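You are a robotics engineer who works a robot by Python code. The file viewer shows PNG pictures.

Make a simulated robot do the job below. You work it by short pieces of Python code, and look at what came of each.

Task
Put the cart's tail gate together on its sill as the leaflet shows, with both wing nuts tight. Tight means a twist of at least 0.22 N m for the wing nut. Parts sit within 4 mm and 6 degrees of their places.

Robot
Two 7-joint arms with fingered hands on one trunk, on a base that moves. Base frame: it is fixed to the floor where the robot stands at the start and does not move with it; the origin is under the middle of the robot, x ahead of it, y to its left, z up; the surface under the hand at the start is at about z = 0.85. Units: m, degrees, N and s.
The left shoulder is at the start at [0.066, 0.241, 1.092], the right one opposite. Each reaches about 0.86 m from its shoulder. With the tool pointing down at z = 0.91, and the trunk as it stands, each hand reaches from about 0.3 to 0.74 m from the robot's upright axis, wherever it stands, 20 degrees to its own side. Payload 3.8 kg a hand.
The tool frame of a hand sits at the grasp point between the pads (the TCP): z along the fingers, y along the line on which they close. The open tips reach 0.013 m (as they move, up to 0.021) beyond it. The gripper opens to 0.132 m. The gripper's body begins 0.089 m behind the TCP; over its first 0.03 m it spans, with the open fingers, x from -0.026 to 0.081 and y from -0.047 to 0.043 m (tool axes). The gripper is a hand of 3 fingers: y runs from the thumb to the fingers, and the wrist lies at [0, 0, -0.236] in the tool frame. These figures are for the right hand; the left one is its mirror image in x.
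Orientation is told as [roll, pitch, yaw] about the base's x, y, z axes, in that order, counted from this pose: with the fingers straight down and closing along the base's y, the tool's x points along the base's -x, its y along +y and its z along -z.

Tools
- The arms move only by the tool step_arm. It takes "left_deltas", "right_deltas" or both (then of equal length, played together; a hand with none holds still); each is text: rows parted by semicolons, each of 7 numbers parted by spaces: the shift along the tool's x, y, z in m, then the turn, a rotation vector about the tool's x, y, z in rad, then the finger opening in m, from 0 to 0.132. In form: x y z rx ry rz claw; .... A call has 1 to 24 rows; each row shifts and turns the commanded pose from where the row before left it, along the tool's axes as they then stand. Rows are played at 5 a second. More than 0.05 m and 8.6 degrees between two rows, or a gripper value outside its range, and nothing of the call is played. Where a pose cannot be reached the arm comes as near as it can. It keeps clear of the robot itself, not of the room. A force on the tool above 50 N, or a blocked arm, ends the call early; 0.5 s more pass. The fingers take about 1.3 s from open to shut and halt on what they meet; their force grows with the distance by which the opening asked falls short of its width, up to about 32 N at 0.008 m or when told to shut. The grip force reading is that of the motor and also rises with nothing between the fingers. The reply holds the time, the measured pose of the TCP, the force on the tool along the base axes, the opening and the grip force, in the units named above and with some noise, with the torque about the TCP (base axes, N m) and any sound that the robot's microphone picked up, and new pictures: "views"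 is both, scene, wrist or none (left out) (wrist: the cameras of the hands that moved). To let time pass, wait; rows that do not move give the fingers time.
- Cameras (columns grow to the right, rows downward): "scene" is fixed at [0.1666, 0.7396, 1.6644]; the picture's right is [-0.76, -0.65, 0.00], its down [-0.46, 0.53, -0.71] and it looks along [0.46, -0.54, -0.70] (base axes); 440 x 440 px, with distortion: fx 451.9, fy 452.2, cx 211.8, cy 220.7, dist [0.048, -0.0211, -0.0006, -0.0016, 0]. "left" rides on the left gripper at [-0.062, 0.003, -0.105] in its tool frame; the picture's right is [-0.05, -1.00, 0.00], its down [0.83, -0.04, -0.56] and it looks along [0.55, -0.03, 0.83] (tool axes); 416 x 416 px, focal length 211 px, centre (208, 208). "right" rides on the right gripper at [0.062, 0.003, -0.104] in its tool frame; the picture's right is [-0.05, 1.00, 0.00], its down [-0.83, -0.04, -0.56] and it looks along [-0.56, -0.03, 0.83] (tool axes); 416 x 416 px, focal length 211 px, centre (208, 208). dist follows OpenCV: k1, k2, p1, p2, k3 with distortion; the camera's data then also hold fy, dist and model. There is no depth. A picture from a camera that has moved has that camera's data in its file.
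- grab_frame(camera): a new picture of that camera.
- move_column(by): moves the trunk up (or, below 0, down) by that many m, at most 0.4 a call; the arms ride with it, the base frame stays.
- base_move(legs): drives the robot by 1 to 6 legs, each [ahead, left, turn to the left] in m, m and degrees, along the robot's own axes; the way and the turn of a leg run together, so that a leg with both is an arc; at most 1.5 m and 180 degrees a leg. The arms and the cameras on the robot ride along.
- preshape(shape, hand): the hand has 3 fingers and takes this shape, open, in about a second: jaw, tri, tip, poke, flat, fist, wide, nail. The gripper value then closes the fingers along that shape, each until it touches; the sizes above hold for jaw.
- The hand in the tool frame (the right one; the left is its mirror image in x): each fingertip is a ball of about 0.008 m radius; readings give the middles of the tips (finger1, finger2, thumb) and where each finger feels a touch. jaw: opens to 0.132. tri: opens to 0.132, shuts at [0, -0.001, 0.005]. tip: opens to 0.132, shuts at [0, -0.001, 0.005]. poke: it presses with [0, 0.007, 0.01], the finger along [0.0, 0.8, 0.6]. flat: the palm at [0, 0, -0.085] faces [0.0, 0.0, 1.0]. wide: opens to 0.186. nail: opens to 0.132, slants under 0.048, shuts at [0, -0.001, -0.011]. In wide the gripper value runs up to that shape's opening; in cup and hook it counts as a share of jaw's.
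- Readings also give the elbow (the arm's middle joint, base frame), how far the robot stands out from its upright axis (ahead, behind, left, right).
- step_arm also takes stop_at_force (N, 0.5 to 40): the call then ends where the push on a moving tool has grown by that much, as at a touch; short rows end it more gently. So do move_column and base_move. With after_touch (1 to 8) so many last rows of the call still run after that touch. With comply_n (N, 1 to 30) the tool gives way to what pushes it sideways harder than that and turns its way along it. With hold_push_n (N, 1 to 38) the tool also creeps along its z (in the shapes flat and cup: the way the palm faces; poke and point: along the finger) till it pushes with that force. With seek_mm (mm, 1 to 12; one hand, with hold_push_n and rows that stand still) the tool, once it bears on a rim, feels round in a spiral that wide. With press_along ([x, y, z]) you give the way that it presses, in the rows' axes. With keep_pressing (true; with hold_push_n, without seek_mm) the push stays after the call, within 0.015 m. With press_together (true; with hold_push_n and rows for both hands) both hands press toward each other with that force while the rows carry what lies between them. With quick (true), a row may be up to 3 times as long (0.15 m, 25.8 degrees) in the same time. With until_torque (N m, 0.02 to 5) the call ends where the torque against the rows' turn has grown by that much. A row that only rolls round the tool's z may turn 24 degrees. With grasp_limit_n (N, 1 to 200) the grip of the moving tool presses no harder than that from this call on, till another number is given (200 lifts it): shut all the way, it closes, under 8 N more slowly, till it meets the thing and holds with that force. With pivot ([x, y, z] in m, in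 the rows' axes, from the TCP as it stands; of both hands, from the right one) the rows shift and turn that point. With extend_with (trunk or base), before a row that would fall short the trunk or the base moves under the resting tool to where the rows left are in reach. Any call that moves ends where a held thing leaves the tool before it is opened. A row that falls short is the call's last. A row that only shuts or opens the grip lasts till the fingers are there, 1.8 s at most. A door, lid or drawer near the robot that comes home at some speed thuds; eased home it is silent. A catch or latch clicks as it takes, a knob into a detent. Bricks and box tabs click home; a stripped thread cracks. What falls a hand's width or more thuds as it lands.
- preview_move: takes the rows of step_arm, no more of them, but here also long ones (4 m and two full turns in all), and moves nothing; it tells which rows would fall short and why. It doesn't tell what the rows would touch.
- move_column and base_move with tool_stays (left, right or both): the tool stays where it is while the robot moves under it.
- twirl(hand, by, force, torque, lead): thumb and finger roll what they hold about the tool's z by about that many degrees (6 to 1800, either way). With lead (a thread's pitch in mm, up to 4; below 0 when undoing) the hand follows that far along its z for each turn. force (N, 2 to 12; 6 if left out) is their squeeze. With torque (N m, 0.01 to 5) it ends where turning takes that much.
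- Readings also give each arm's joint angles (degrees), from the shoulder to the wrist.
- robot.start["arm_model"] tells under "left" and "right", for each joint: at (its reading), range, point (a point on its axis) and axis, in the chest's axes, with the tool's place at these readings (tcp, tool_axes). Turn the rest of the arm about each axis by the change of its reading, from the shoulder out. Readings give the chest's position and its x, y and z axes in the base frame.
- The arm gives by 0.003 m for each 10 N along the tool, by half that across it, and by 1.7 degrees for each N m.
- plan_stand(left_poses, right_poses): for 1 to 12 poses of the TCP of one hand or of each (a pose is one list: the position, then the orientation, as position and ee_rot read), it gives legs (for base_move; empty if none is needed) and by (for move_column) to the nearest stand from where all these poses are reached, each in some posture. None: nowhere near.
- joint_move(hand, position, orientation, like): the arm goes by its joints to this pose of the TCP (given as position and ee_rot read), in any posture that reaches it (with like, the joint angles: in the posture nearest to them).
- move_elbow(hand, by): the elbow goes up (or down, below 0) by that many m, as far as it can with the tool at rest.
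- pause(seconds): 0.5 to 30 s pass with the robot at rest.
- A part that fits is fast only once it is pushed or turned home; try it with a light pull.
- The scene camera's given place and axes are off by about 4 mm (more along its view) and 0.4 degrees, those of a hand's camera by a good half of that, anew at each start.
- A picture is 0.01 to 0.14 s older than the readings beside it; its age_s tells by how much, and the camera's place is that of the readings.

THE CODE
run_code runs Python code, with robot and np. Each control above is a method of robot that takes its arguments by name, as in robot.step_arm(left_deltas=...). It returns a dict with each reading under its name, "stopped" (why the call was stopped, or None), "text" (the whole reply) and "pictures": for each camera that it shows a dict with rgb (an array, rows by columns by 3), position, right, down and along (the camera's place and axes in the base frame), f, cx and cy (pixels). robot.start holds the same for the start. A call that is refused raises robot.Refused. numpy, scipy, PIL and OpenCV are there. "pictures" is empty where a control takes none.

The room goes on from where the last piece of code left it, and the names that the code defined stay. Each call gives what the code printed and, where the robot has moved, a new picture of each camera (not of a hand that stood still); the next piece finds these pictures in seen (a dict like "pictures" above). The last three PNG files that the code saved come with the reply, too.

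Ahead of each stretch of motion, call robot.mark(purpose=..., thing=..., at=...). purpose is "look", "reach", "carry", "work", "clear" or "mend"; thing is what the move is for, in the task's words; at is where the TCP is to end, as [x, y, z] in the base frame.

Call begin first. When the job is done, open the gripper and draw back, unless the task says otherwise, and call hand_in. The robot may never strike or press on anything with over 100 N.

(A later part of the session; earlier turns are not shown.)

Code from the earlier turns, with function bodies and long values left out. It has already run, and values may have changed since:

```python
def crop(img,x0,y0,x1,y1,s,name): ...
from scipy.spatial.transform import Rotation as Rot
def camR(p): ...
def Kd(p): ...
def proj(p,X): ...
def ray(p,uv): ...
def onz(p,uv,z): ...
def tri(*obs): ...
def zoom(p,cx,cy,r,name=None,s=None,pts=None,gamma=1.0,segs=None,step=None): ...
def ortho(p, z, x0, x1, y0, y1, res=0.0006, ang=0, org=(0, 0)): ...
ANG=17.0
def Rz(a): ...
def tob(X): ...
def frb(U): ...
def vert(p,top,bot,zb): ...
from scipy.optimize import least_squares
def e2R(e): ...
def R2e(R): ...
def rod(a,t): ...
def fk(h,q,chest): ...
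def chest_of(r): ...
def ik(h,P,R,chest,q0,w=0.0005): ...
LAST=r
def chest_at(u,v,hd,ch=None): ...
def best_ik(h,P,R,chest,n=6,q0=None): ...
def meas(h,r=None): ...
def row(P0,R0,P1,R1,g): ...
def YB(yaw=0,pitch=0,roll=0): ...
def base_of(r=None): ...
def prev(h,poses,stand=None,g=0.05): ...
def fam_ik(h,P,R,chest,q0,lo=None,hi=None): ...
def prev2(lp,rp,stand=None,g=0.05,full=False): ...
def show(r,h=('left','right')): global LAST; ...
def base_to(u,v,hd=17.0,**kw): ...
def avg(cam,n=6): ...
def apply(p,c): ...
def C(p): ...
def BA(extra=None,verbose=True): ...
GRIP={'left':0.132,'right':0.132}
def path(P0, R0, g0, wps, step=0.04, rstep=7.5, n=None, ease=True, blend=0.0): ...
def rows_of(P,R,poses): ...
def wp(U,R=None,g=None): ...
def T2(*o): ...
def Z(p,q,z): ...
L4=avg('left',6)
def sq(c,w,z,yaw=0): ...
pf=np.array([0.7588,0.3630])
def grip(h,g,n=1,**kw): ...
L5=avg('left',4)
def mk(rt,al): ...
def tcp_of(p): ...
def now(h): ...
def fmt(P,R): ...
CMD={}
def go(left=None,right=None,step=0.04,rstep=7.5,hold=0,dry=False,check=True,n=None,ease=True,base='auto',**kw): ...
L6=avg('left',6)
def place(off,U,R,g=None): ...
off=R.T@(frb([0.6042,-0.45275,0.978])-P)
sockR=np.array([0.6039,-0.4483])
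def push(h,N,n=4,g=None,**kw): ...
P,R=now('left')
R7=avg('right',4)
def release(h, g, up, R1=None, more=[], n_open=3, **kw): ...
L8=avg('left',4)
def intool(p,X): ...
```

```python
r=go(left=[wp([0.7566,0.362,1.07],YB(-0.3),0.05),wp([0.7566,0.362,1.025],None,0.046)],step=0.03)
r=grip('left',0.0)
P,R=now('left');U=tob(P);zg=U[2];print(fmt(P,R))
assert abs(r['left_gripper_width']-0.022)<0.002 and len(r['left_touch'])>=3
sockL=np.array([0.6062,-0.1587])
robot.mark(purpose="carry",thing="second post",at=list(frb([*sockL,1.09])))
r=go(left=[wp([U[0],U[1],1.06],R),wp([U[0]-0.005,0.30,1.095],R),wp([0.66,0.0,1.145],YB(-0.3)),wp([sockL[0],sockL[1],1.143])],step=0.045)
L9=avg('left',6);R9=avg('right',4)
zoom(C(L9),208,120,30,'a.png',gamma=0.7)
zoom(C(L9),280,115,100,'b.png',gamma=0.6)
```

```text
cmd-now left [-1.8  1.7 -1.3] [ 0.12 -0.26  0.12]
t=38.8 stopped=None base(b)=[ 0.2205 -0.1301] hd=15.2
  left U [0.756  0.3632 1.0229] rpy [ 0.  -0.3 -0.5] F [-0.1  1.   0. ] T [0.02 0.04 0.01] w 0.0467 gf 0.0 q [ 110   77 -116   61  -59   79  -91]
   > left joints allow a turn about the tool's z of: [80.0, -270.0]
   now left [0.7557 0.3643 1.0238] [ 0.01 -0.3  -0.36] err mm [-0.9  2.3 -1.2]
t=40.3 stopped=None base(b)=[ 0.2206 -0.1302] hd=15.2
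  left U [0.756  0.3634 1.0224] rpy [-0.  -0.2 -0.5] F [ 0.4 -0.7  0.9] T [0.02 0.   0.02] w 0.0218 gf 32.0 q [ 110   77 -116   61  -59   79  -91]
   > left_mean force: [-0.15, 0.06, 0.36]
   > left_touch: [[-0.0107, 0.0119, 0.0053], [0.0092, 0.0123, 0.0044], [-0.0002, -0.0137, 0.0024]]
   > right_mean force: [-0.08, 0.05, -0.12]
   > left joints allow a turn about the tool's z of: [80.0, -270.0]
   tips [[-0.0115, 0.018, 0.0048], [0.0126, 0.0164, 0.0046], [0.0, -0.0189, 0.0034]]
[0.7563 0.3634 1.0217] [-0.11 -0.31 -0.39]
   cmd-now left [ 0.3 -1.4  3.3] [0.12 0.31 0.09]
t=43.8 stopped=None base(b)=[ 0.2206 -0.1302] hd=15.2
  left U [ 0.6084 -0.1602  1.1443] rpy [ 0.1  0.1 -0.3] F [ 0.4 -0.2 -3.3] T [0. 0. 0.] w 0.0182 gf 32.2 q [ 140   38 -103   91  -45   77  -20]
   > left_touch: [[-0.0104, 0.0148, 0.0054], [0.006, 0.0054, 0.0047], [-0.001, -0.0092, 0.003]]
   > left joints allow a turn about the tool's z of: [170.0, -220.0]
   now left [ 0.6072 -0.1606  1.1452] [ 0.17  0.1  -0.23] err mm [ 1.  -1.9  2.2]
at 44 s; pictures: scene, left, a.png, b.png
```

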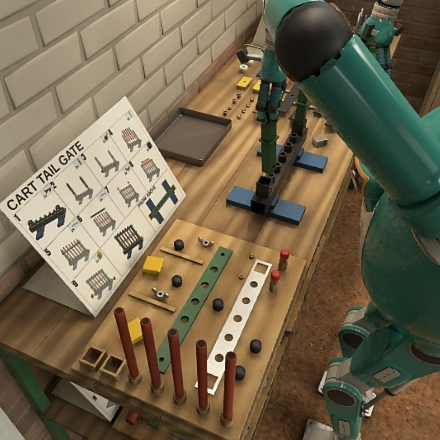

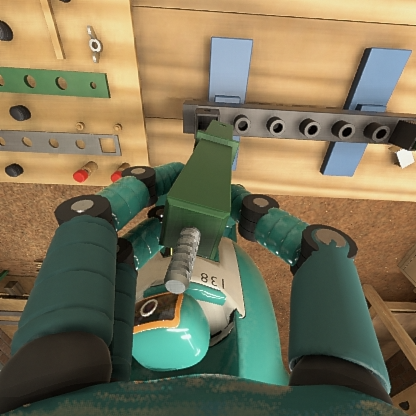

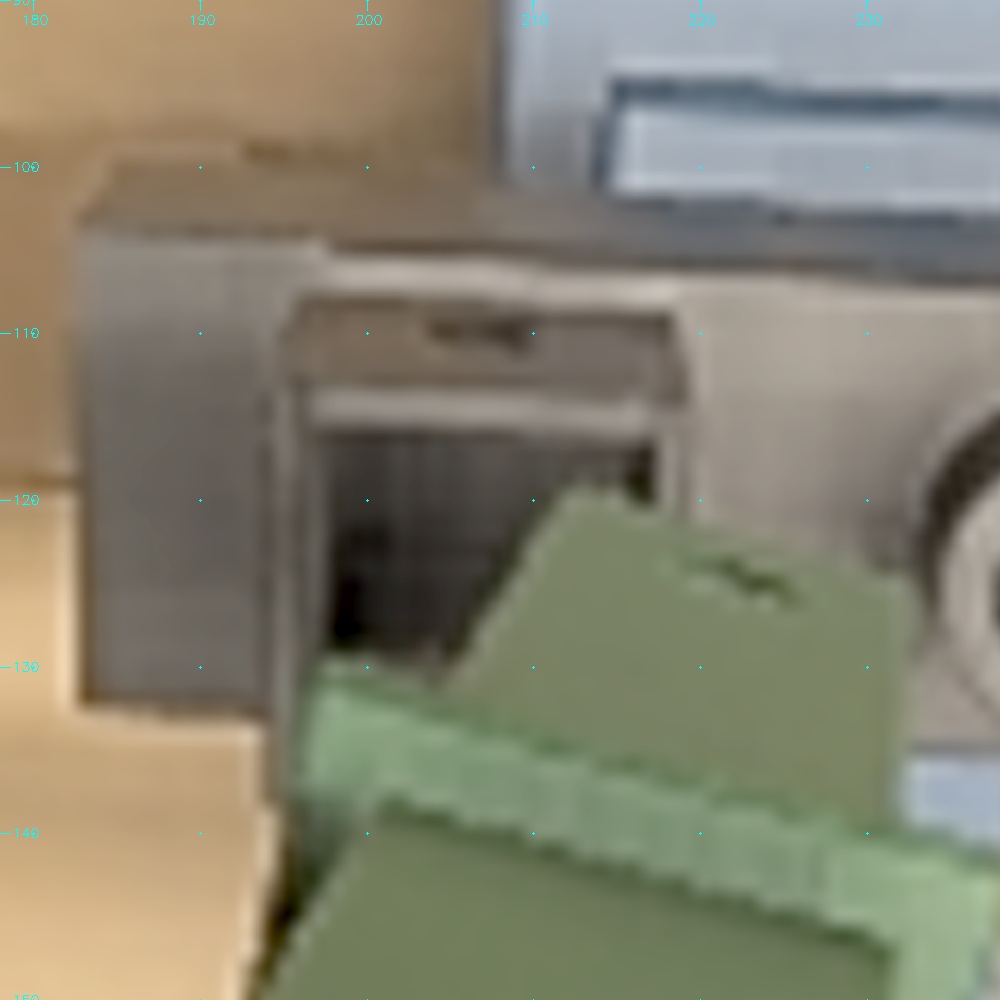

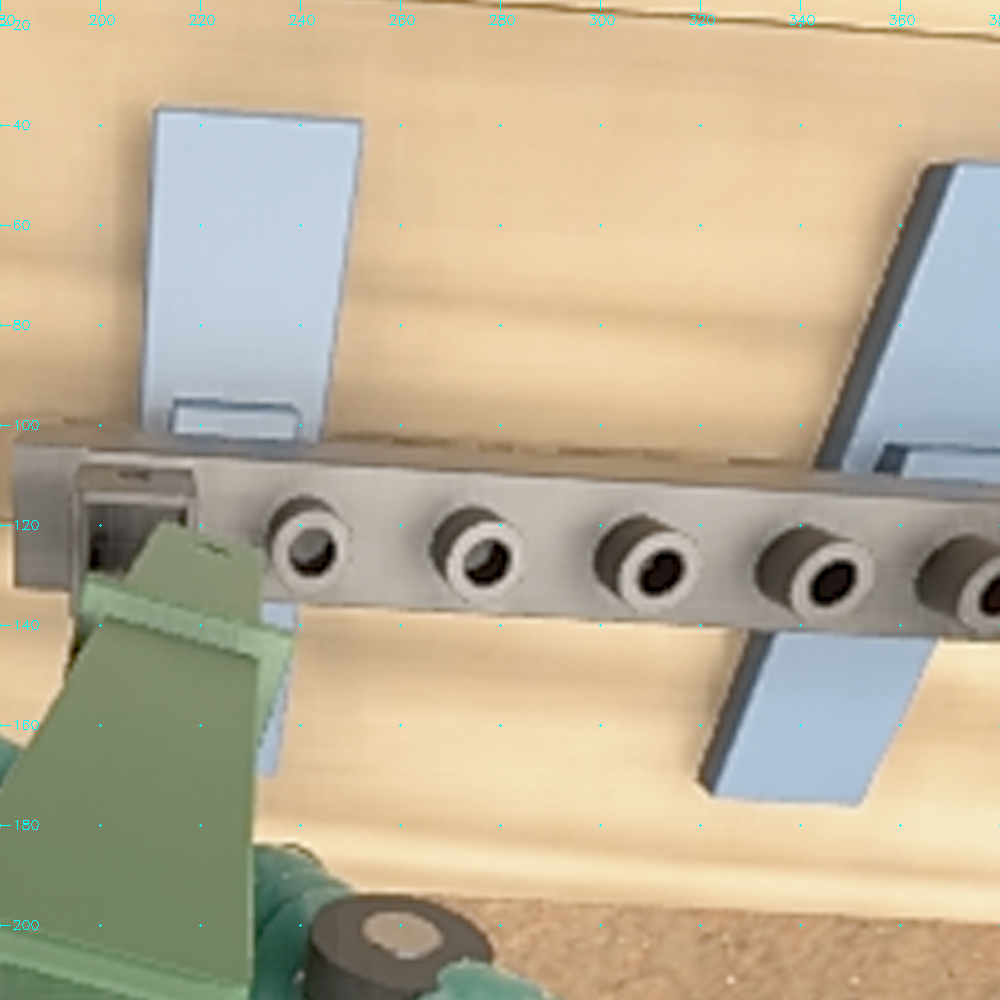

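```python
zoom(C(L9),205,210,100,'a.png',gamma=0.7)
zoom(C(L6),205,210,100,'b.png',gamma=0.7)
zoom(C(R9),270,290,50,'c.png',gamma=0.7)
print(LAST['left_fingertips'])
```

```text
[[-0.0124, 0.0191, 0.0059], [0.0117, 0.0059, 0.0013], [0.0003, -0.0136, 0.0018]]
at 44 s; pictures: a.png, b.png, c.png
```

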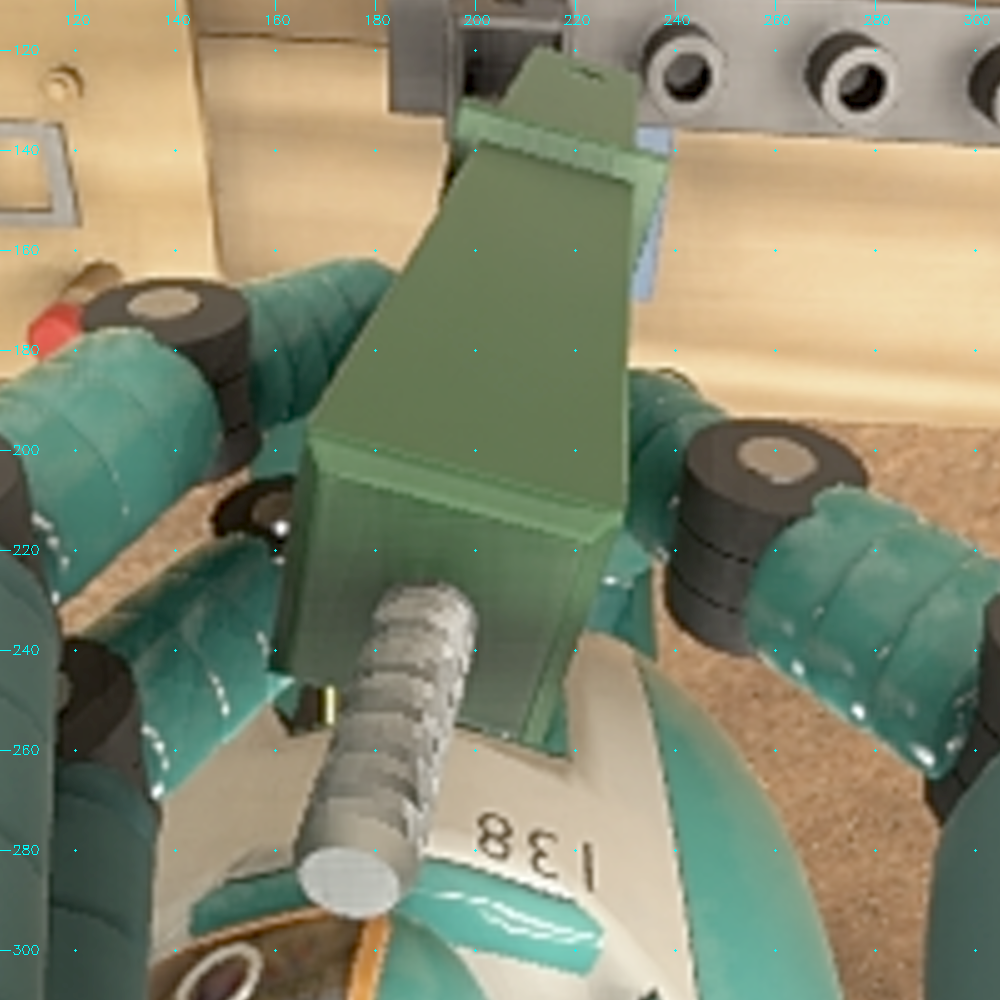

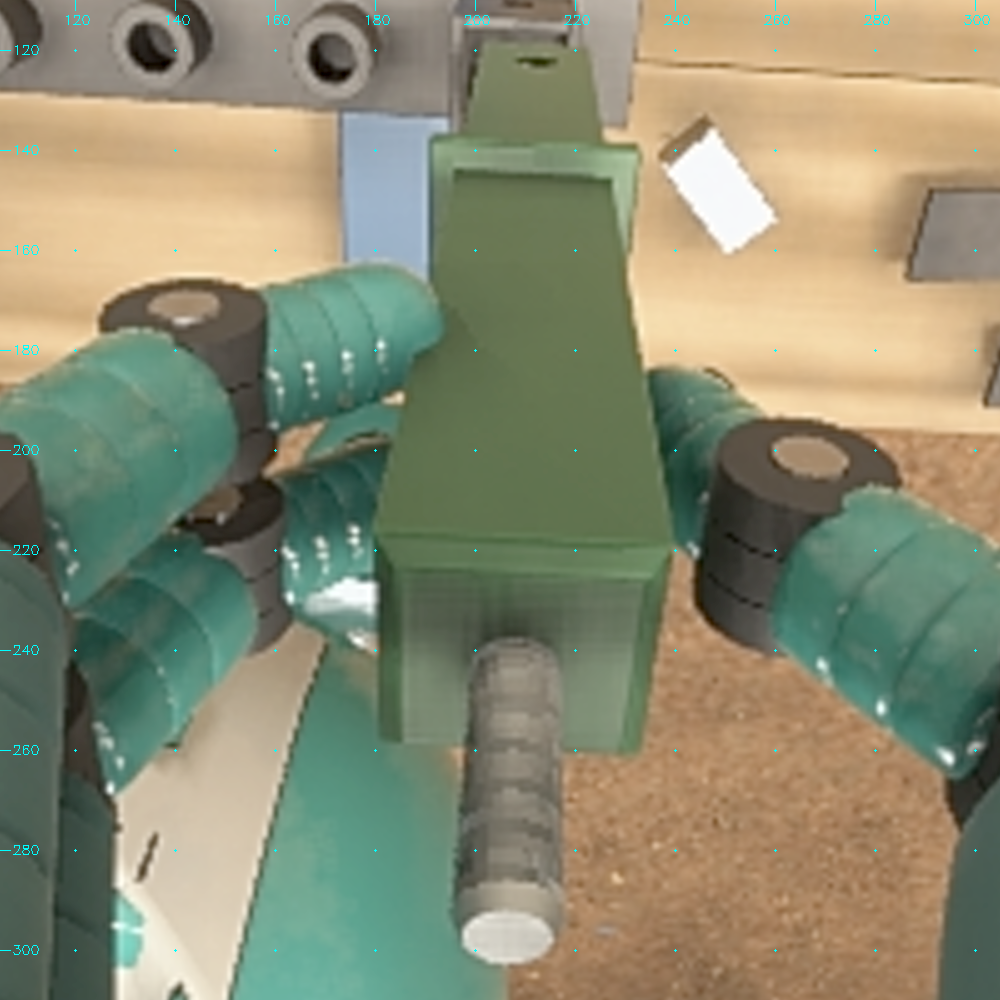

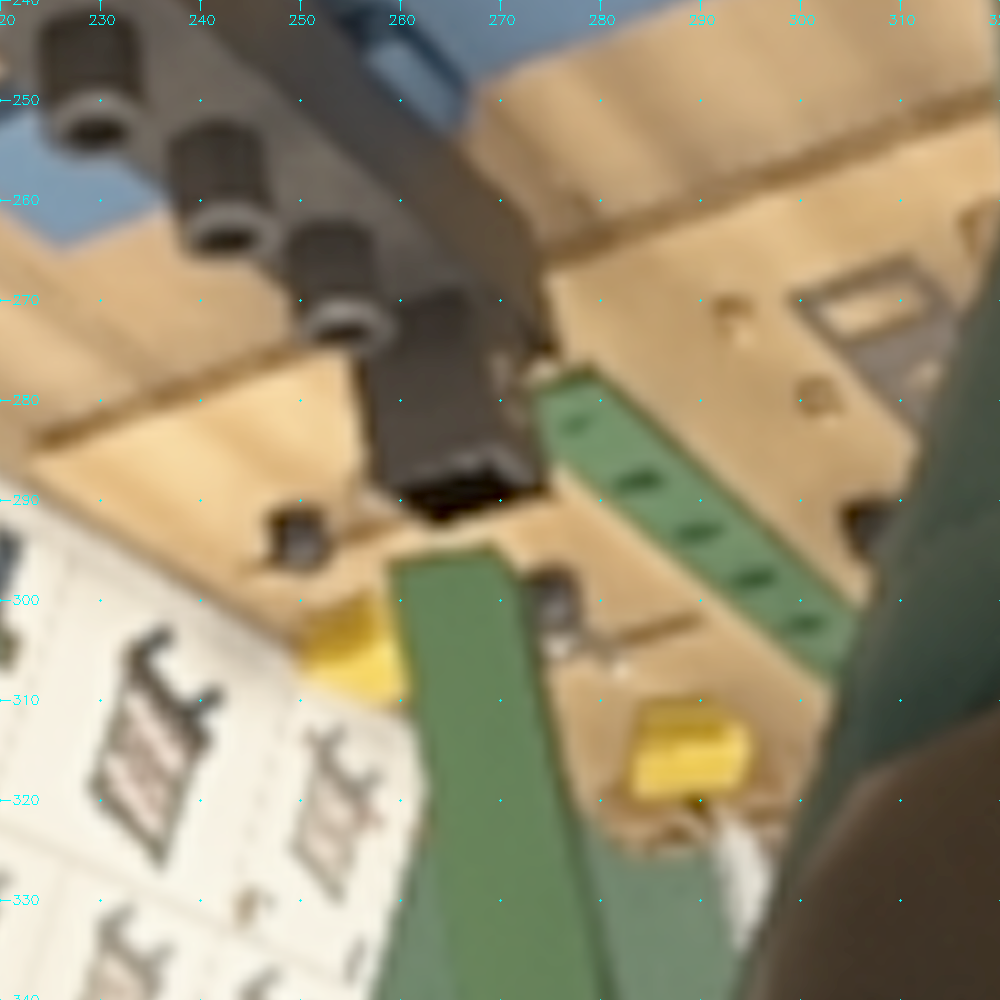

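```python
hw=0.0124
def post_pts(zs,zc): return np.array([[hw,hw,.1965],[hw,-hw,.1965],[-hw,-hw,.1965],[-hw,hw,.1965],[0,0,zs],[hw,hw,zc],[hw,-hw,zc],[hw,hw,.002],[hw,-hw,.002]])
o6=np.array([(180.4,216.6),(238.6,219),(232.8,260.4),(181,258.6),(206.4,297.3),(195.8,143.9),(227.2,145.7),(201.8,118.2),(222.2,119.4)])
o9=np.array([(166.6,195.2),(230.2,212),(218,261.2),(159,244),(175,286.5),(200.6,137.9),(231.6,146.4),(212.2,118.6),(232.6,124.6)])
def X_(x,pts): return frb(x[:3]+pts@Rot.from_euler('xyz',x[3:6],degrees=True).as_matrix().T)
def f(x):
    pts=post_pts(x[12],x[13])
    return np.r_[(proj(C(L6),X_(x[:6],pts))-o6).ravel(),(proj(C(L9),X_(x[6:12],pts))-o9).ravel(),0.5*(proj(C(R9),X_(x[6:12],np.array([[hw,-hw,.002],[-hw,-hw,.002]])))-[(258.8,296.4),(269,294.5)]).ravel()]
s=least_squares(f,[0.604,-0.452,0.978,0,0,0,0.604,-0.175,0.98,-6,0,-12,0.22,0.097],x_scale=[.001]*3+[1]*3+[.001]*3+[1]*3+[.001]*2);print(s.x,s.fun.round(1))
print('sock',Z(L9,(194.2,112.7),0.9638),Z(L9,(219.4,114.2),0.9638),Z(L9,(196.8,115.6),0.9638),Z(L9,(217.4,116.8),0.9638))
print([Z(L9,q,0.9465) for q in [(242.8,125.3),(277,127),(311.7,129.2),(346.3,131.5)]])
print(fmt(*tcp_of(L9)))
```

```text
[ 0.6045 -0.4529  0.9788 -0.9034 -0.6583  0.3832  0.6047 -0.1753  0.9879 -6.4196  2.184  -9.8206  0.2243  0.1003] [-0.9  0.   0.8  0.5  0.   0.2  0.2 -0.4  0.  -0.4 -0.1  0.3 -0.2  0.1 -0.3 -0.   0.4 -0.2 -0.8  0.2  0.9 -0.4 -2.7 -2.3  0.1  1.3  1.2  0.7  0.2
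  0.1  0.9 -0.3  0.   0.7  0.4  0.1 -0.4  0.2  0.5  0.1]
sock [ 0.6209 -0.1428  0.9638] [ 0.6207 -0.1743  0.9638] [ 0.6177 -0.1461  0.9638] [ 0.6176 -0.172   0.9638]
[array([ 0.6053, -0.2081,  0.9465]), array([ 0.6053, -0.2551,  0.9465]), array([ 0.6048, -0.3032,  0.9465]), array([ 0.6041, -0.3518,  0.9465])]
[ 0.6072 -0.1606  1.1452] [ 0.17  0.1  -0.23]
at 44 s; pictures: none, as the robot has not moved
```

```python
wt=np.ones(40);wt[18+6:18+8]=0.05
s=least_squares(lambda x:f(x)*wt,s.x,x_scale=[.001]*3+[1]*3+[.001]*3+[1]*3+[.001]*2);print(s.x,s.fun.round(1))
P,R=tcp_of(L9);x=s.x[6:12]
off=R.T@(frb(x[:3])-P);Rrel=R.T@Rz(ANG)@Rot.from_euler('xyz',x[3:],degrees=True).as_matrix()
sockL=np.array([0.6049,-0.1588])
Rt=Rz(ANG-0.3)@Rrel.T;print(off,R2e(Rz(-ANG)@Rt))
r=go(left=[place(off,[*sockL,0.972],Rt)],step=0.012,rstep=4)
L10=avg('left',6);R10=avg('right',4)
P,R=tcp_of(L10);Ro=R@Rrel;pts=post_pts(0.2243,0.1003)@Ro.T+P+R@off
zoom(C(L10),205,205,100,'a.png',gamma=0.7,pts=pts)
q=proj(C(L10),frb([0.62,sockL[1],0.964]))[0]
zoom(C(L10),round(q[0]),round(q[1])+5,24,'b.png',gamma=0.7,pts=pts)
print(LAST['left_fingertips'])
```

```text
[ 0.6045 -0.4529  0.9789 -0.9036 -0.6401  0.3826  0.6046 -0.1754  0.9881 -6.4179  2.2639 -9.3396  0.2242  0.1002] [-1.   0.1  0.8  0.5  0.1  0.3  0.1 -0.3  0.  -0.6 -0.1  0.3 -0.2  0.  -0.3 -0.   0.4 -0.2 -1.2  0.6  0.9 -0.4 -2.3 -2.   0.   0.1  1.3  0.9  0.1
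  0.2  0.9 -0.4 -0.   0.9  0.4  0.  -0.4  0.3  0.5  0.2]
[ 0.0022 -0.0153  0.157 ] [ 6.153  -3.1415  8.5281]
   cmd-now left [-1.   1.9 -2.2] [-0.17 -0.1  -0.07]
t=45.1 stopped=None base(b)=[ 0.2206 -0.1302] hd=15.2
  left U [ 0.599  -0.16    1.1286] rpy [ 6.  -3.   8.5] F [ 0.2 -0.3 -3.1] T [-0.02  0.02 -0.01] w 0.0181 gf 31.7 q [ 142   33 -106   92  -46   77   -8]
   > left_touch: [[-0.0111, 0.0155, 0.0046], [0.006, 0.005, 0.0031], [-0.0012, -0.0084, 0.0028]]
   > left joints allow a turn about the tool's z of: [180.0, -210.0]
   now left [ 0.5991 -0.161   1.128 ] [ 6.   -3.08  8.66] err mm [ 0.4  0.4 -1.6]
[[-0.0124, 0.0191, 0.0059], [0.0121, 0.0062, 0.0013], [0.0003, -0.0136, 0.0018]]
at 45 s; pictures: scene, left, a.png, b.png
```

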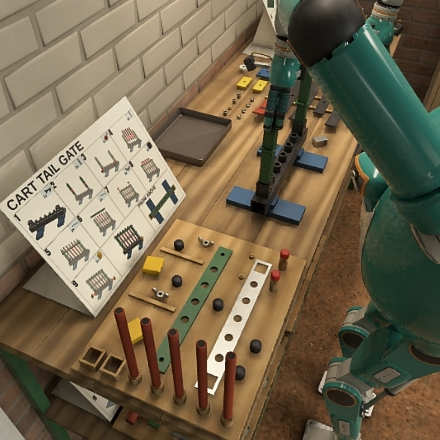

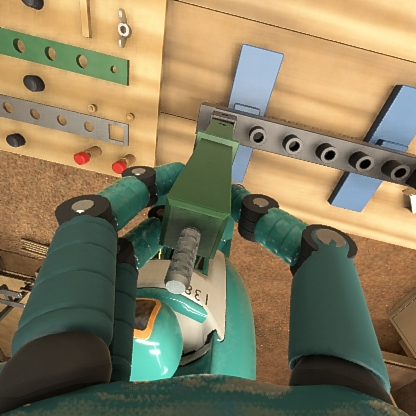

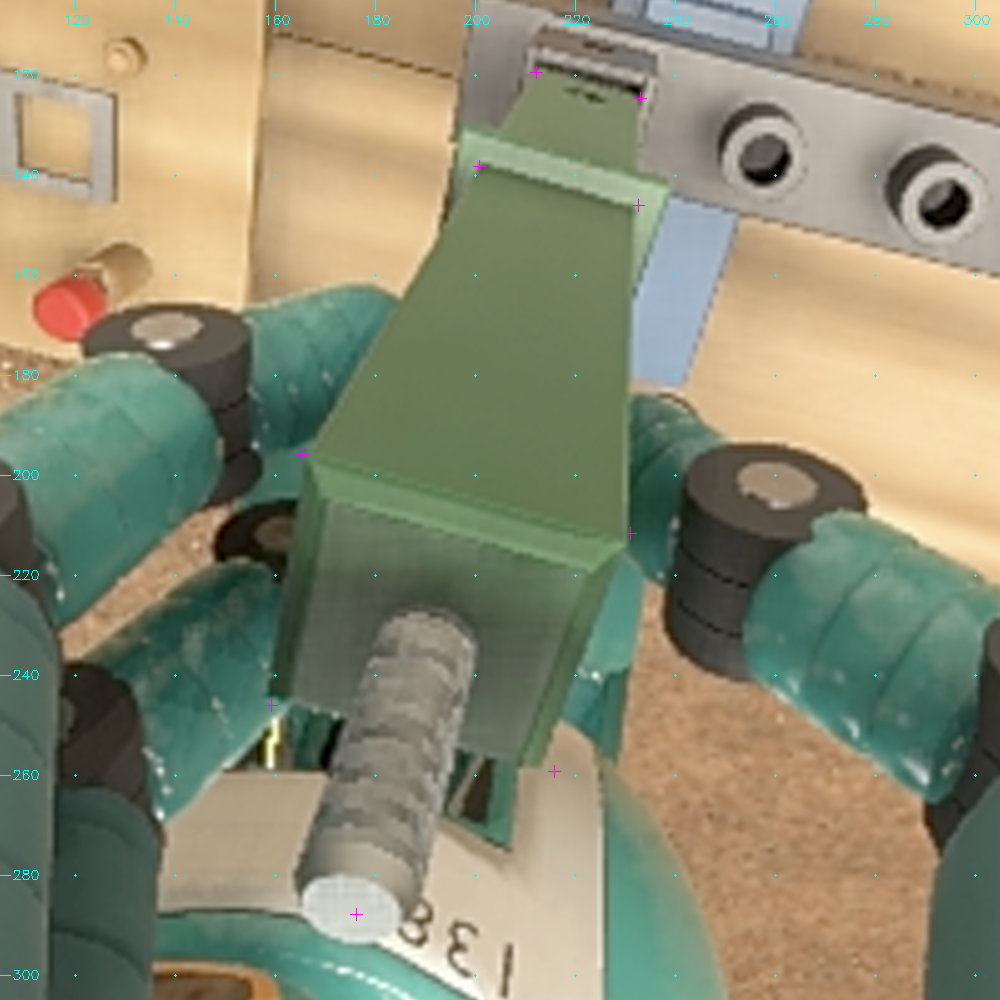

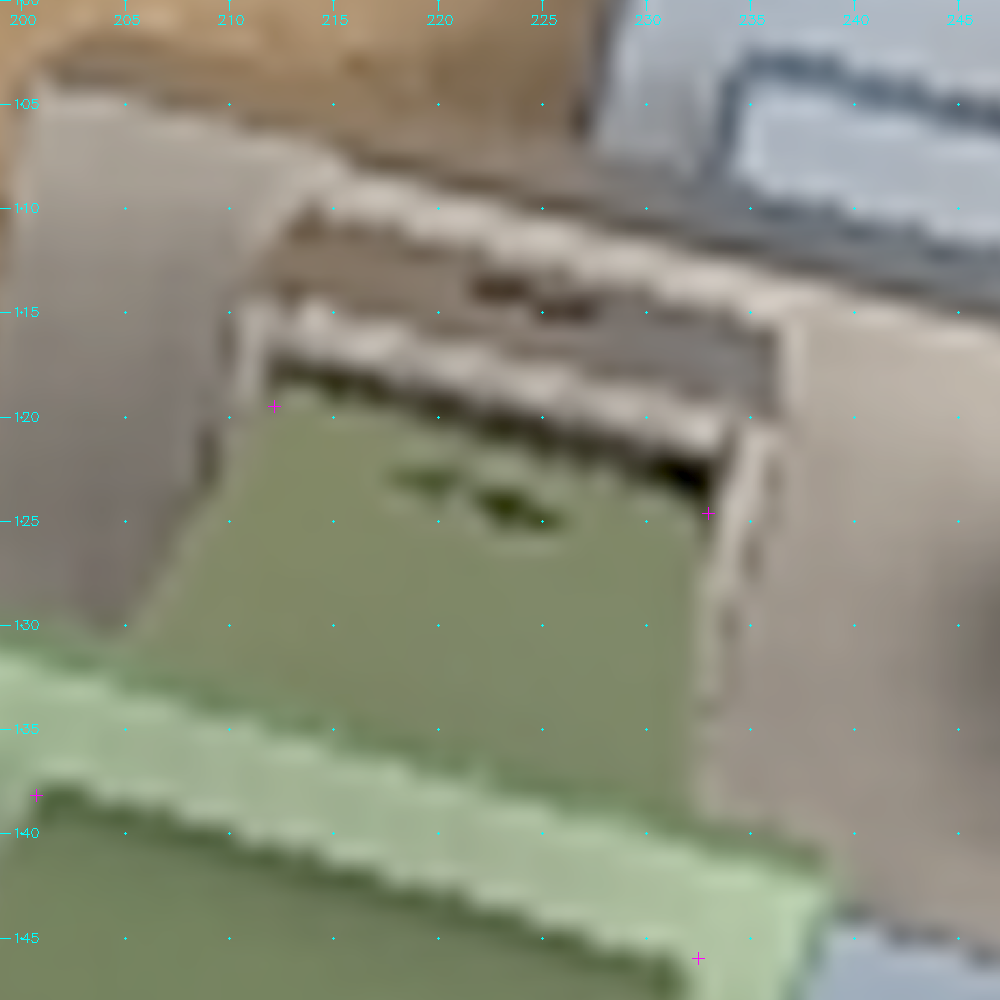

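```python
Rt2=Rz(0.6)@Rt
r=go(left=[place(off,[*sockL,0.955],Rt2),place(off,[*sockL,0.918],Rt2)],step=0.006,stop_at_force=5)
P,R=now('left');print('foot',tob(P+R@off))
```

```text
cmd-now left [-0.4 -0.4  1.6] [ 0.16 -0.04 -0.12]
t=47.7 stopped=stopped in row 10 (left hand): the force on the tool changed by as much as was asked; the commanded pose now lies on the row's line, as far along as the tool got base(b)=[ 0.2206 -0.1302] hd=15.2
  left U [ 0.6005 -0.1617  1.086 ] rpy [ 6.1 -3.3  9.1] F [ 1.5 -0.7 -1.5] T [-0.08  0.05  0.05] w 0.0176 gf 31.5 q [ 141   32 -109   96  -48   71   -5]
   > left_touch: [[-0.0109, 0.015, 0.005], [0.0062, 0.0052, 0.0034], [-0.0009, -0.0096, 0.0031]]
   > left joints allow a turn about the tool's z of: [180.0, -210.0]
   > stopped in row 10 (left hand): the force on the tool changed by as much as was asked; the commanded pose now lies on the row's line, as far along as the tool got
   now left [ 0.5999 -0.161   1.0858] [ 6.12 -3.4   9.19] err mm [ 1.1  0.5 10.2]
foot [ 0.6067 -0.1583  0.9282]
at 48 s; pictures: scene, left
```

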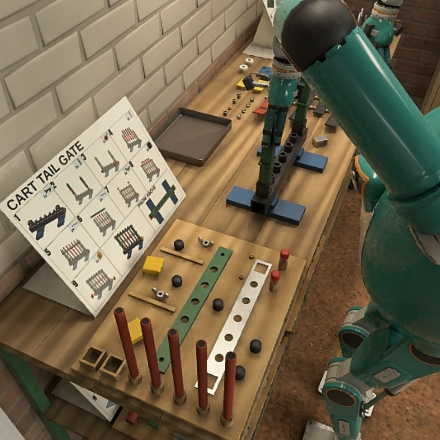

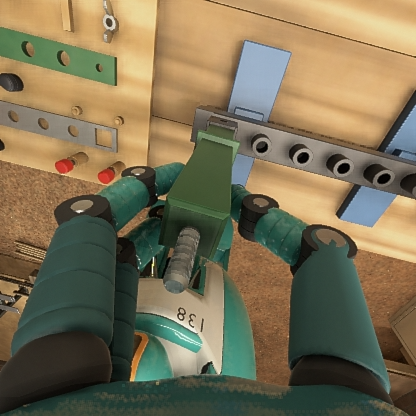

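```python
robot.mark(purpose="work",thing="second post",at=list(frb([0.6,-0.161,1.084])))
P,R=now('left')
r=push('left',12,4,press_along=[float(a) for a in R.T@np.array([0,0,-1.])])
P,R=now('left');print('foot',tob(P+R@off))
R11=avg('right',4)
zoom(C(R11),225,280,80,'a.png',gamma=0.6,segs=[sq(sockL,0.033,1.0235),sq(sockR,0.033,1.0235)])
```

```text
t=48.7 stopped=None base(b)=[ 0.2206 -0.1302] hd=15.2
  left U [ 0.5991 -0.1597  1.0851] rpy [ 5.9 -3.4  9.1] F [ 1.5 -1.1  9.9] T [-0.02  0.05  0.06] w 0.0172 gf 32.5 q [ 141   32 -109   96  -48   71   -5]
   > left_mean force: [1.3, -0.74, 6.47]
   > left_touch: [[-0.0109, 0.0151, 0.0052], [0.0054, 0.005, 0.0043], [-0.0008, -0.0089, 0.003]]
   > right_mean force: [-0.15, 0.19, 0.11]
   > left joints allow a turn about the tool's z of: [180.0, -210.0]
   now [ 0.5987 -0.1608  1.0855] [ 5.95 -3.48  9.18]
foot [ 0.6059 -0.1586  0.9279]
at 49 s; pictures: scene, a.png
```

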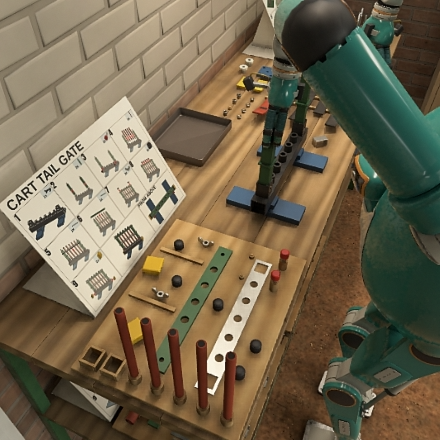

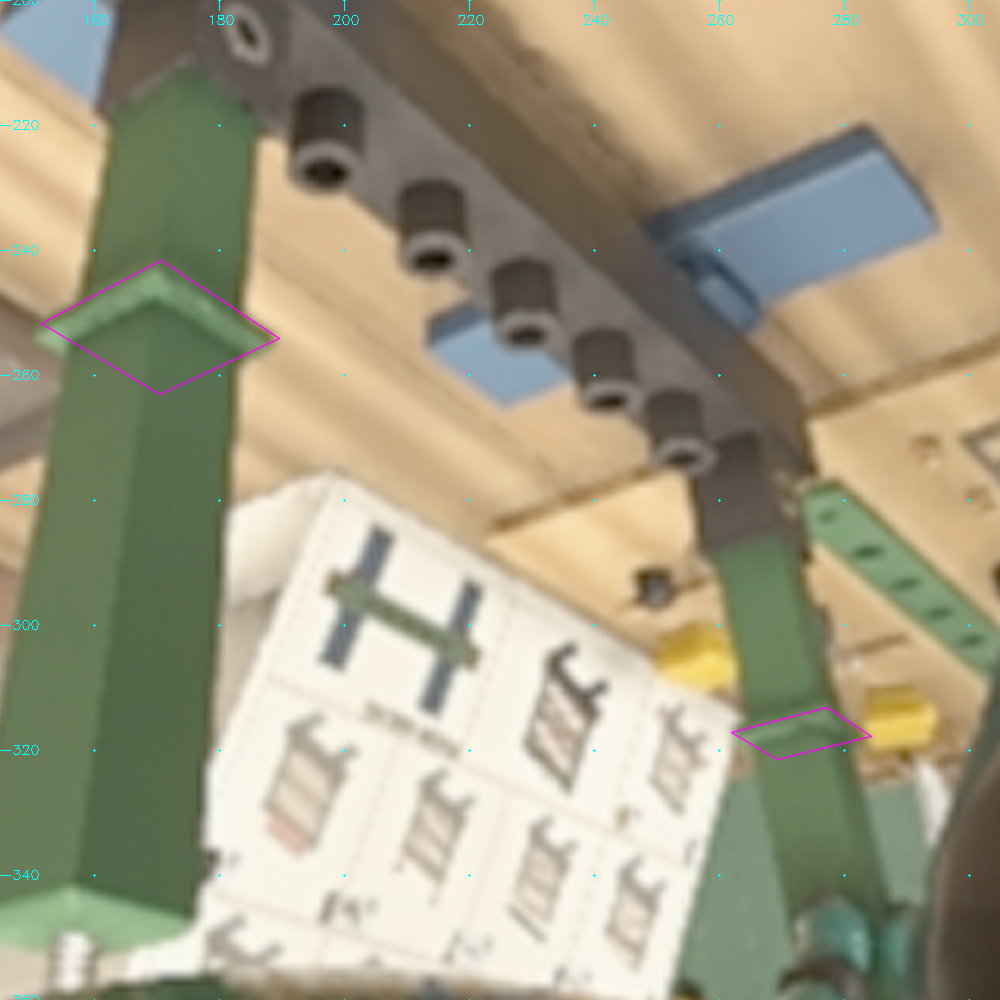

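```python
robot.mark(purpose="clear",thing="second post",at=list(frb([0.58,-0.12,1.175])))
P,R=now('left');U=tob(P)
rows=['0 0 0 0 0 0 0.055']*3+rows_of(P,R,path(P,R,0.055,[wp([U[0],U[1],1.165],R,0.055),wp([0.56,-0.07,1.175],YB(0),0.055)],0.04))
r=robot.step_arm(left_deltas='; '.join(rows));GRIP['left']=0.055;show(r,'left');CMD.clear()
def meas(h,r=None):
    if r is None: return now(h)
    return np.array(r[h+'_position'],float),e2R(r[h+'_ee_rot'])
HOR=YB(-0.3,-90)
for st in [(0.04,-0.36,17),(0.08,-0.36,17),(0.1,-0.45,17),(0.0,-0.3,17)]:
    print(st,prev2([(frb(U),R) for U,R in [([0.498,0.06,0.96],YB(0)),([0.498,0.06,0.905],YB(0)),([0.498,0.06,0.96],YB(0)),([0.5,-0.06,0.98],YB(0,-45)),([0.53,-0.159,0.9445],HOR),([0.53,-0.448,0.9445],HOR),([0.58,-0.448,0.9445],HOR),([0.53,-0.448,0.9445],HOR),([0.5,-0.2,0.98],YB(0,-45)),([0.498,0,0.96],YB(0)),([0.498,0,0.905],YB(0)),([0.498,0,0.96],YB(0)),([0.5,-0.08,0.98],YB(0,-45)),([0.53,-0.159,0.9445],HOR),([0.58,-0.159,0.9445],HOR)]],None,st))
```

```text
t=52.8 stopped=None base(b)=[ 0.2206 -0.1302] hd=15.2
  left U [ 0.5594 -0.0699  1.171 ] rpy [ 0.   0.2 -0.2] F [-0.4  0.5 -0.8] T [-0.02 -0.   -0.01] w 0.0543 gf 0.0 q [ 145   56 -103  109  -45   79  -18]
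   > left joints allow a turn about the tool's z of: [170.0, -210.0]
(0.04, -0.36, 17) left hand would fall short: row 5, 6, 7, 8, 9, 14, 15 (row 5: joint 5 at its end (1 is at the shoulder); short by 0.088 m and 36.0 degrees; another po
(0.08, -0.36, 17) left hand would fall short: row 4, 5, 6, 7, 8, 9, 13, 14, 15 (row 4: joint 4 at its end (1 is at the shoulder); short by 0.007 m and 2.0 degrees; anot
(0.1, -0.45, 17) left hand would fall short: row 5, 6, 7, 8, 9, 10, 14, 15 (row 5: joint 4, 5 at its end (1 is at the shoulder); short by 0.096 m and 40.0 degrees; ano
(0.0, -0.3, 17) left hand would fall short: row 5, 6, 14, 15 (row 5: joint 5 at its end (1 is at the shoulder); short by 0.08 m and 33.0 degrees; another posture of t
at 53 s; pictures: scene, left
```

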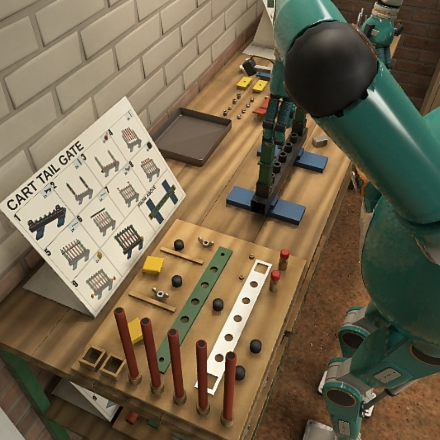

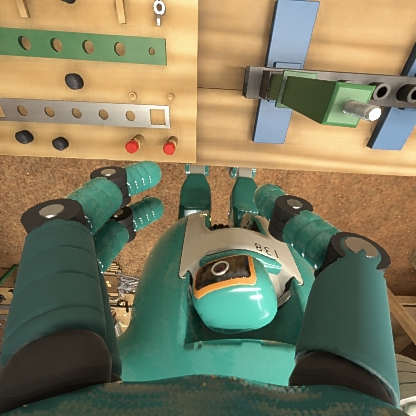

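```python
L12=avg('left',6)
def short(t):
    import re
    if 'every row' in t: return 'OK'
    m=re.search(r'row ([\d, ]+) \(row \d+: ([^;(]*)',t);return (m.group(1).replace(' ','')+':'+m.group(2)) if m else t[:60]
for hv in(-0.159,-0.448):
  for su in(-0.05,0.05,0.15,0.22):
    out=[]
    for dv in(0.0,-0.12,-0.24,-0.34,-0.44):
        st=(su,hv+dv,17)
        seq=[([0.5,hv+0.05,1.0],YB(0)),([0.5,hv+0.03,0.98],YB(0,-45)),([0.53,hv,0.9445],HOR),([0.58,hv,0.9445],HOR)]
        out.append('%.2f %s'%(dv,short(prev2([(frb(U),R) for U,R in seq],None,st))))
    print(su,' | '.join(out))
  break
for su in(0.0,0.1,0.2):
  for dv in(0.05,-0.1,-0.24,-0.36):
    ch=chest_at(su,-0.159+dv,17)
    q,e,m,pts=best_ik('left',frb([0.56,-0.159,0.9445]),HOR,ch,5,np.array([0,20,0,90,-90,0,0.]));print(su,dv,q.round(0),round(e,4),round(m),tob(pts[3]).round(2))
```

```text
-0.05 0.00 OK | -0.12 3,4:joint 3, 5 at its end  | -0.24 3,4:joint 5 at its end  | -0.34 OK | -0.44 OK
0.05 0.00 OK | -0.12 3,4:joint 3, 5 at its end  | -0.24 3,4:joint 4, 5 at its end  | -0.34 OK | -0.44 3,4:joint 3, 5 at its end 
0.15 0.00 2,3,4:the arm would meet the robot's body | -0.12 2,3,4:joint 3, 4 at its end  | -0.24 2,3,4:joint 3, 4 at its end  | -0.34 2,3,4:joint 4 at its end  | -0.44 3,4:joint 2, 3 at its end 
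0.22 0.00 2,3,4:the arm would meet the robot's body | -0.12 2,3,4:joint 3, 4 at its end  | -0.24 2,3,4:joint 4 at its end  | -0.34 2,3,4:joint 3, 4 at its end  | -0.44 3,4:joint 2, 4, 5 at its end 
0.0 0.05 [ 36.   2. -50.  89. 120.  63. -15.] 0.0 25 [0.18 0.1  0.9 ]
0.0 -0.1 [ 16.   5. -26. 107. -52. -38. 144.] 0.0 28 [ 0.08 -0.    0.86]
0.0 -0.24 [  8.  11.  -6. 113. -20. -25. 119.] 0.0 31 [ 0.04 -0.1   0.86]
0.0 -0.36 [  7.  15.  12. 108.  29. -21.  77.] 0.0 36 [ 0.04 -0.19  0.87]
0.1 0.05 [ 117.  -11. -134.  103. -143.  106.   76.] 0.0 9 [ 0.38 -0.07  1.22]
0.1 -0.1 [  1.   8. -34. 122. 121.  42. -35.] 0.0 22 [0.09 0.01 0.86]
0.1 -0.24 [ -9.   7.  -7. 128. -15. -22. 109.] 0.0 16 [ 0.04 -0.12  0.87]
0.1 -0.36 [-12.  31.   2. 124. -18. -16. 138.] 0.0 20 [ 0.03 -0.11  0.91]
0.2 0.05 [ 17.   4. -71. 113. 104.  80. -22.] 0.0 27 [0.27 0.12 0.86]
0.2 -0.1 [-23.   2. -39. 133. -74. -29. 145.] 0.0 11 [ 0.06 -0.03  0.89]
0.2 -0.24 [-30.   3.  -9. 139.  -5. -13.  95.] 0.0 5 [ 0.03 -0.15  0.91]
0.2 -0.36 [-31.  26.   6. 134. -22.  -8. 140.] 0.0 10 [ 0.03 -0.14  0.94]
at 53 s; pictures: scene
```

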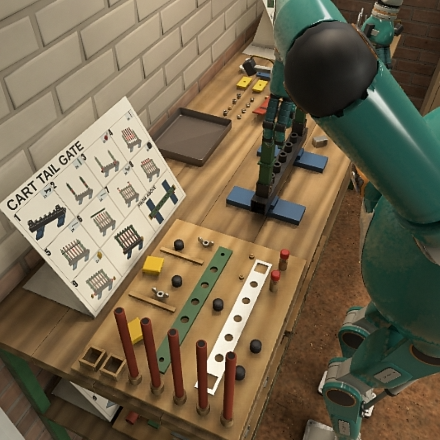

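```python
def pinseq(pv,hv): return [([0.498,pv,0.96],YB(0)),([0.498,pv,0.905],YB(0)),([0.498,pv,0.96],YB(0)),([0.5,(pv+hv)/2,0.98],YB(0,-45)),([0.53,hv,0.9445],HOR),([0.585,hv,0.9445],HOR),([0.53,hv,0.9445],HOR),([0.5,(pv+hv)/2,0.98],YB(0,-45))]
for st in [(0.03,-0.16,17),(0.03,-0.2,17),(0.03,-0.24,17),(0.06,-0.22,17),(0.03,-0.2,5),(0.0,-0.2,0),(0.03,-0.25,28),(0.03,-0.33,17)]:
    print(st,'L',short(prev2([(frb(U),R) for U,R in pinseq(0,-0.159)],None,st)),'| R',short(prev2([(frb(U),R) for U,R in pinseq(0.06,-0.448)],None,st)))
print(Z(L12,(132.9,146.8),0.9125),Z(L12,(169.8,148.6),0.9125))
zoom(C(L12),150,140,40,'a.png')
```

```text
(0.03, -0.16, 17) L OK | R 5,6,7:the arm would meet the robot's body
(0.03, -0.2, 17) L OK | R 5,6,7:the arm would meet the robot's body
(0.03, -0.24, 17) L OK | R OK
(0.06, -0.22, 17) L OK | R 5,6,7:the arm would meet the robot's body
(0.03, -0.2, 5) L OK | R OK
(0.0, -0.2, 0) L OK | R OK
(0.03, -0.25, 28) L OK | R 5,6,7:the arm would meet the robot's body
(0.03, -0.33, 17) L 5,6,7,8:joint 5 at its end  | R OK
[0.4992 0.0562 0.9125] [ 0.4991 -0.0074  0.9125]
at 53 s; pictures: scene, a.png
```

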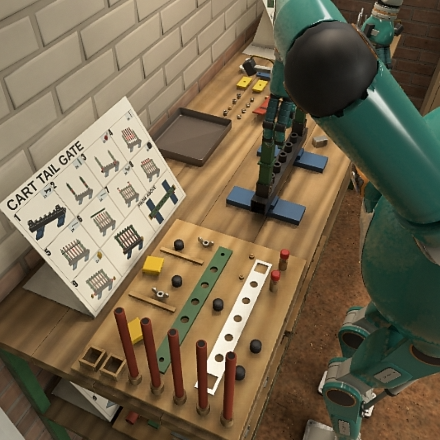

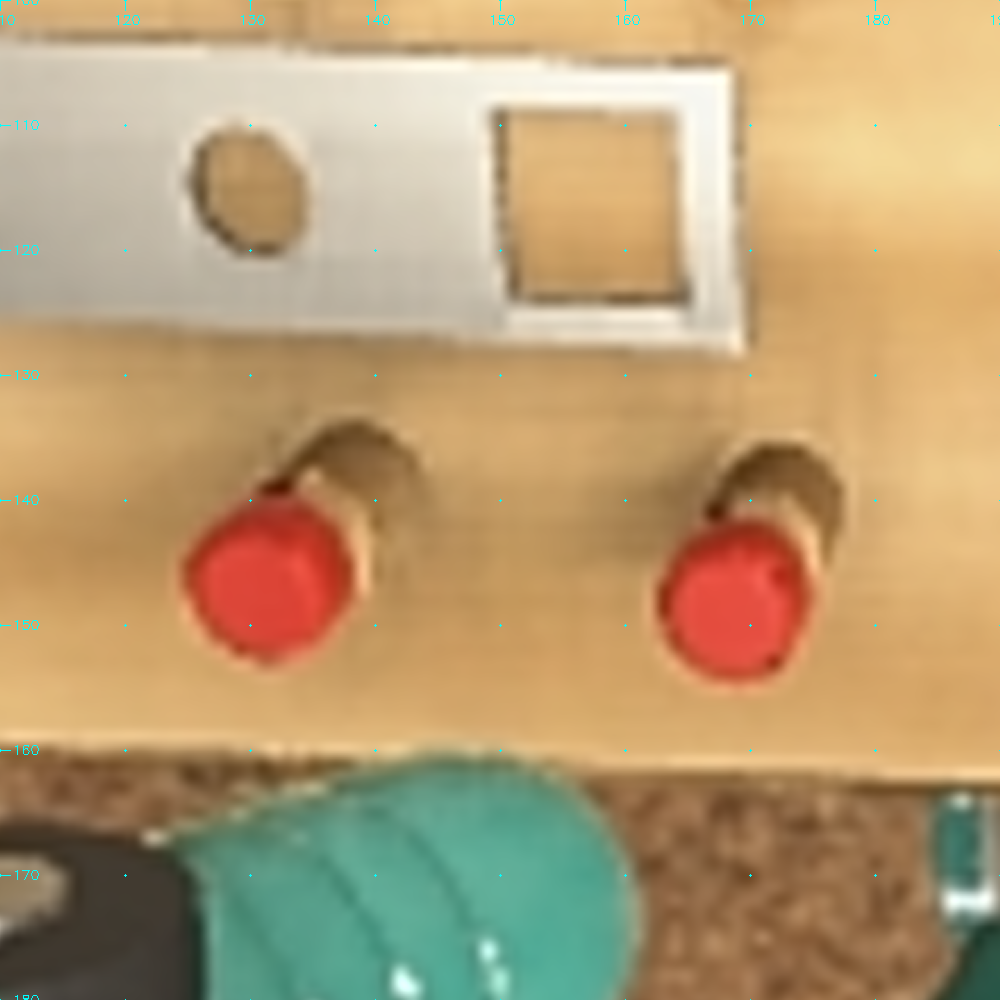

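```python
pin1=np.array([0.499,-0.0045]);pin2=np.array([0.498,0.060])
robot.mark(purpose="reach",thing="pin",at=list(frb([*pin1,0.905])))
r=base_to(0.02,-0.215,7);CMD.clear()
r=robot.preshape(shape='tip',hand='left');show(r,'left');print(r['left_fingertips']);GRIP['left']=r['left_gripper_width']
r=go(left=[wp([0.47,-0.03,1.03],YB(0),0.04),wp([*pin1,0.945],YB(0),0.04)],hold=2)
print(r['left_fingertips'])
L13=avg('left',4)
zoom(C(L13),208,180,80,'a.png',pts=frb([[*pin1,0.9125]]))
```

```text
t=55.1 stopped=None base(b)=[ 0.0171 -0.2144] hd=7.0
  left U [ 0.3635 -0.2056  1.1697] rpy [ 0.3  0.3 -8.4] F [ 0.4 -0.   0.1] T [ 0.02 -0.02  0.  ] w 0.0543 gf 0.1 q [ 145   56 -103  109  -45   79  -18]
  right U [ 0.2184 -0.6557  1.0813] rpy [ 0.1 -9.9 46.9] F [-0.1 -0.2  0.8] T [ 0.02  0.02 -0.01] w 0.1319 gf 0.0 q [  68  129  -54  128  125  -74 -127]
t=56.0 stopped=None base(b)=[ 0.0169 -0.2144] hd=7.0
  left U [ 0.3621 -0.2047  1.1708] rpy [ 0.3  0.3 -8.3] F [ 0.6 -0.2  0.3] T [ 0.03 -0.01 -0.03] w 0.1288 gf 0.2 q [ 145   56 -103  109  -45   79  -18]
[[-0.0122, 0.0733, 0.0066], [0.0122, 0.0736, 0.0054], [-0.0001, -0.0747, 0.0033]]
t=58.5 stopped=None base(b)=[ 0.0169 -0.2144] hd=7.0
  left U [ 0.4986 -0.0049  0.9459] rpy [ 0.2  0.1 -0.2] F [0.3 0.3 1.3] T [ 0.01 -0.    0.02] w 0.0394 gf 0.1 q [ 115   73 -119  107  -72   61  -35]
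   > left_mean force: [0.19, -0.11, -0.03]
   > right_mean force: [0.32, -0.24, 0.13]
   > left joints allow a turn about the tool's z of: [140.0, -210.0]
   now left [ 0.4992 -0.0042  0.9471] [ 0.25  0.01 -0.24] err mm [0.2 0.3 2.1]
[[-0.0113, 0.0277, 0.004], [0.0122, 0.0279, 0.0056], [0.0001, -0.0284, 0.0037]]
at 59 s; pictures: scene, right, left, a.png
```

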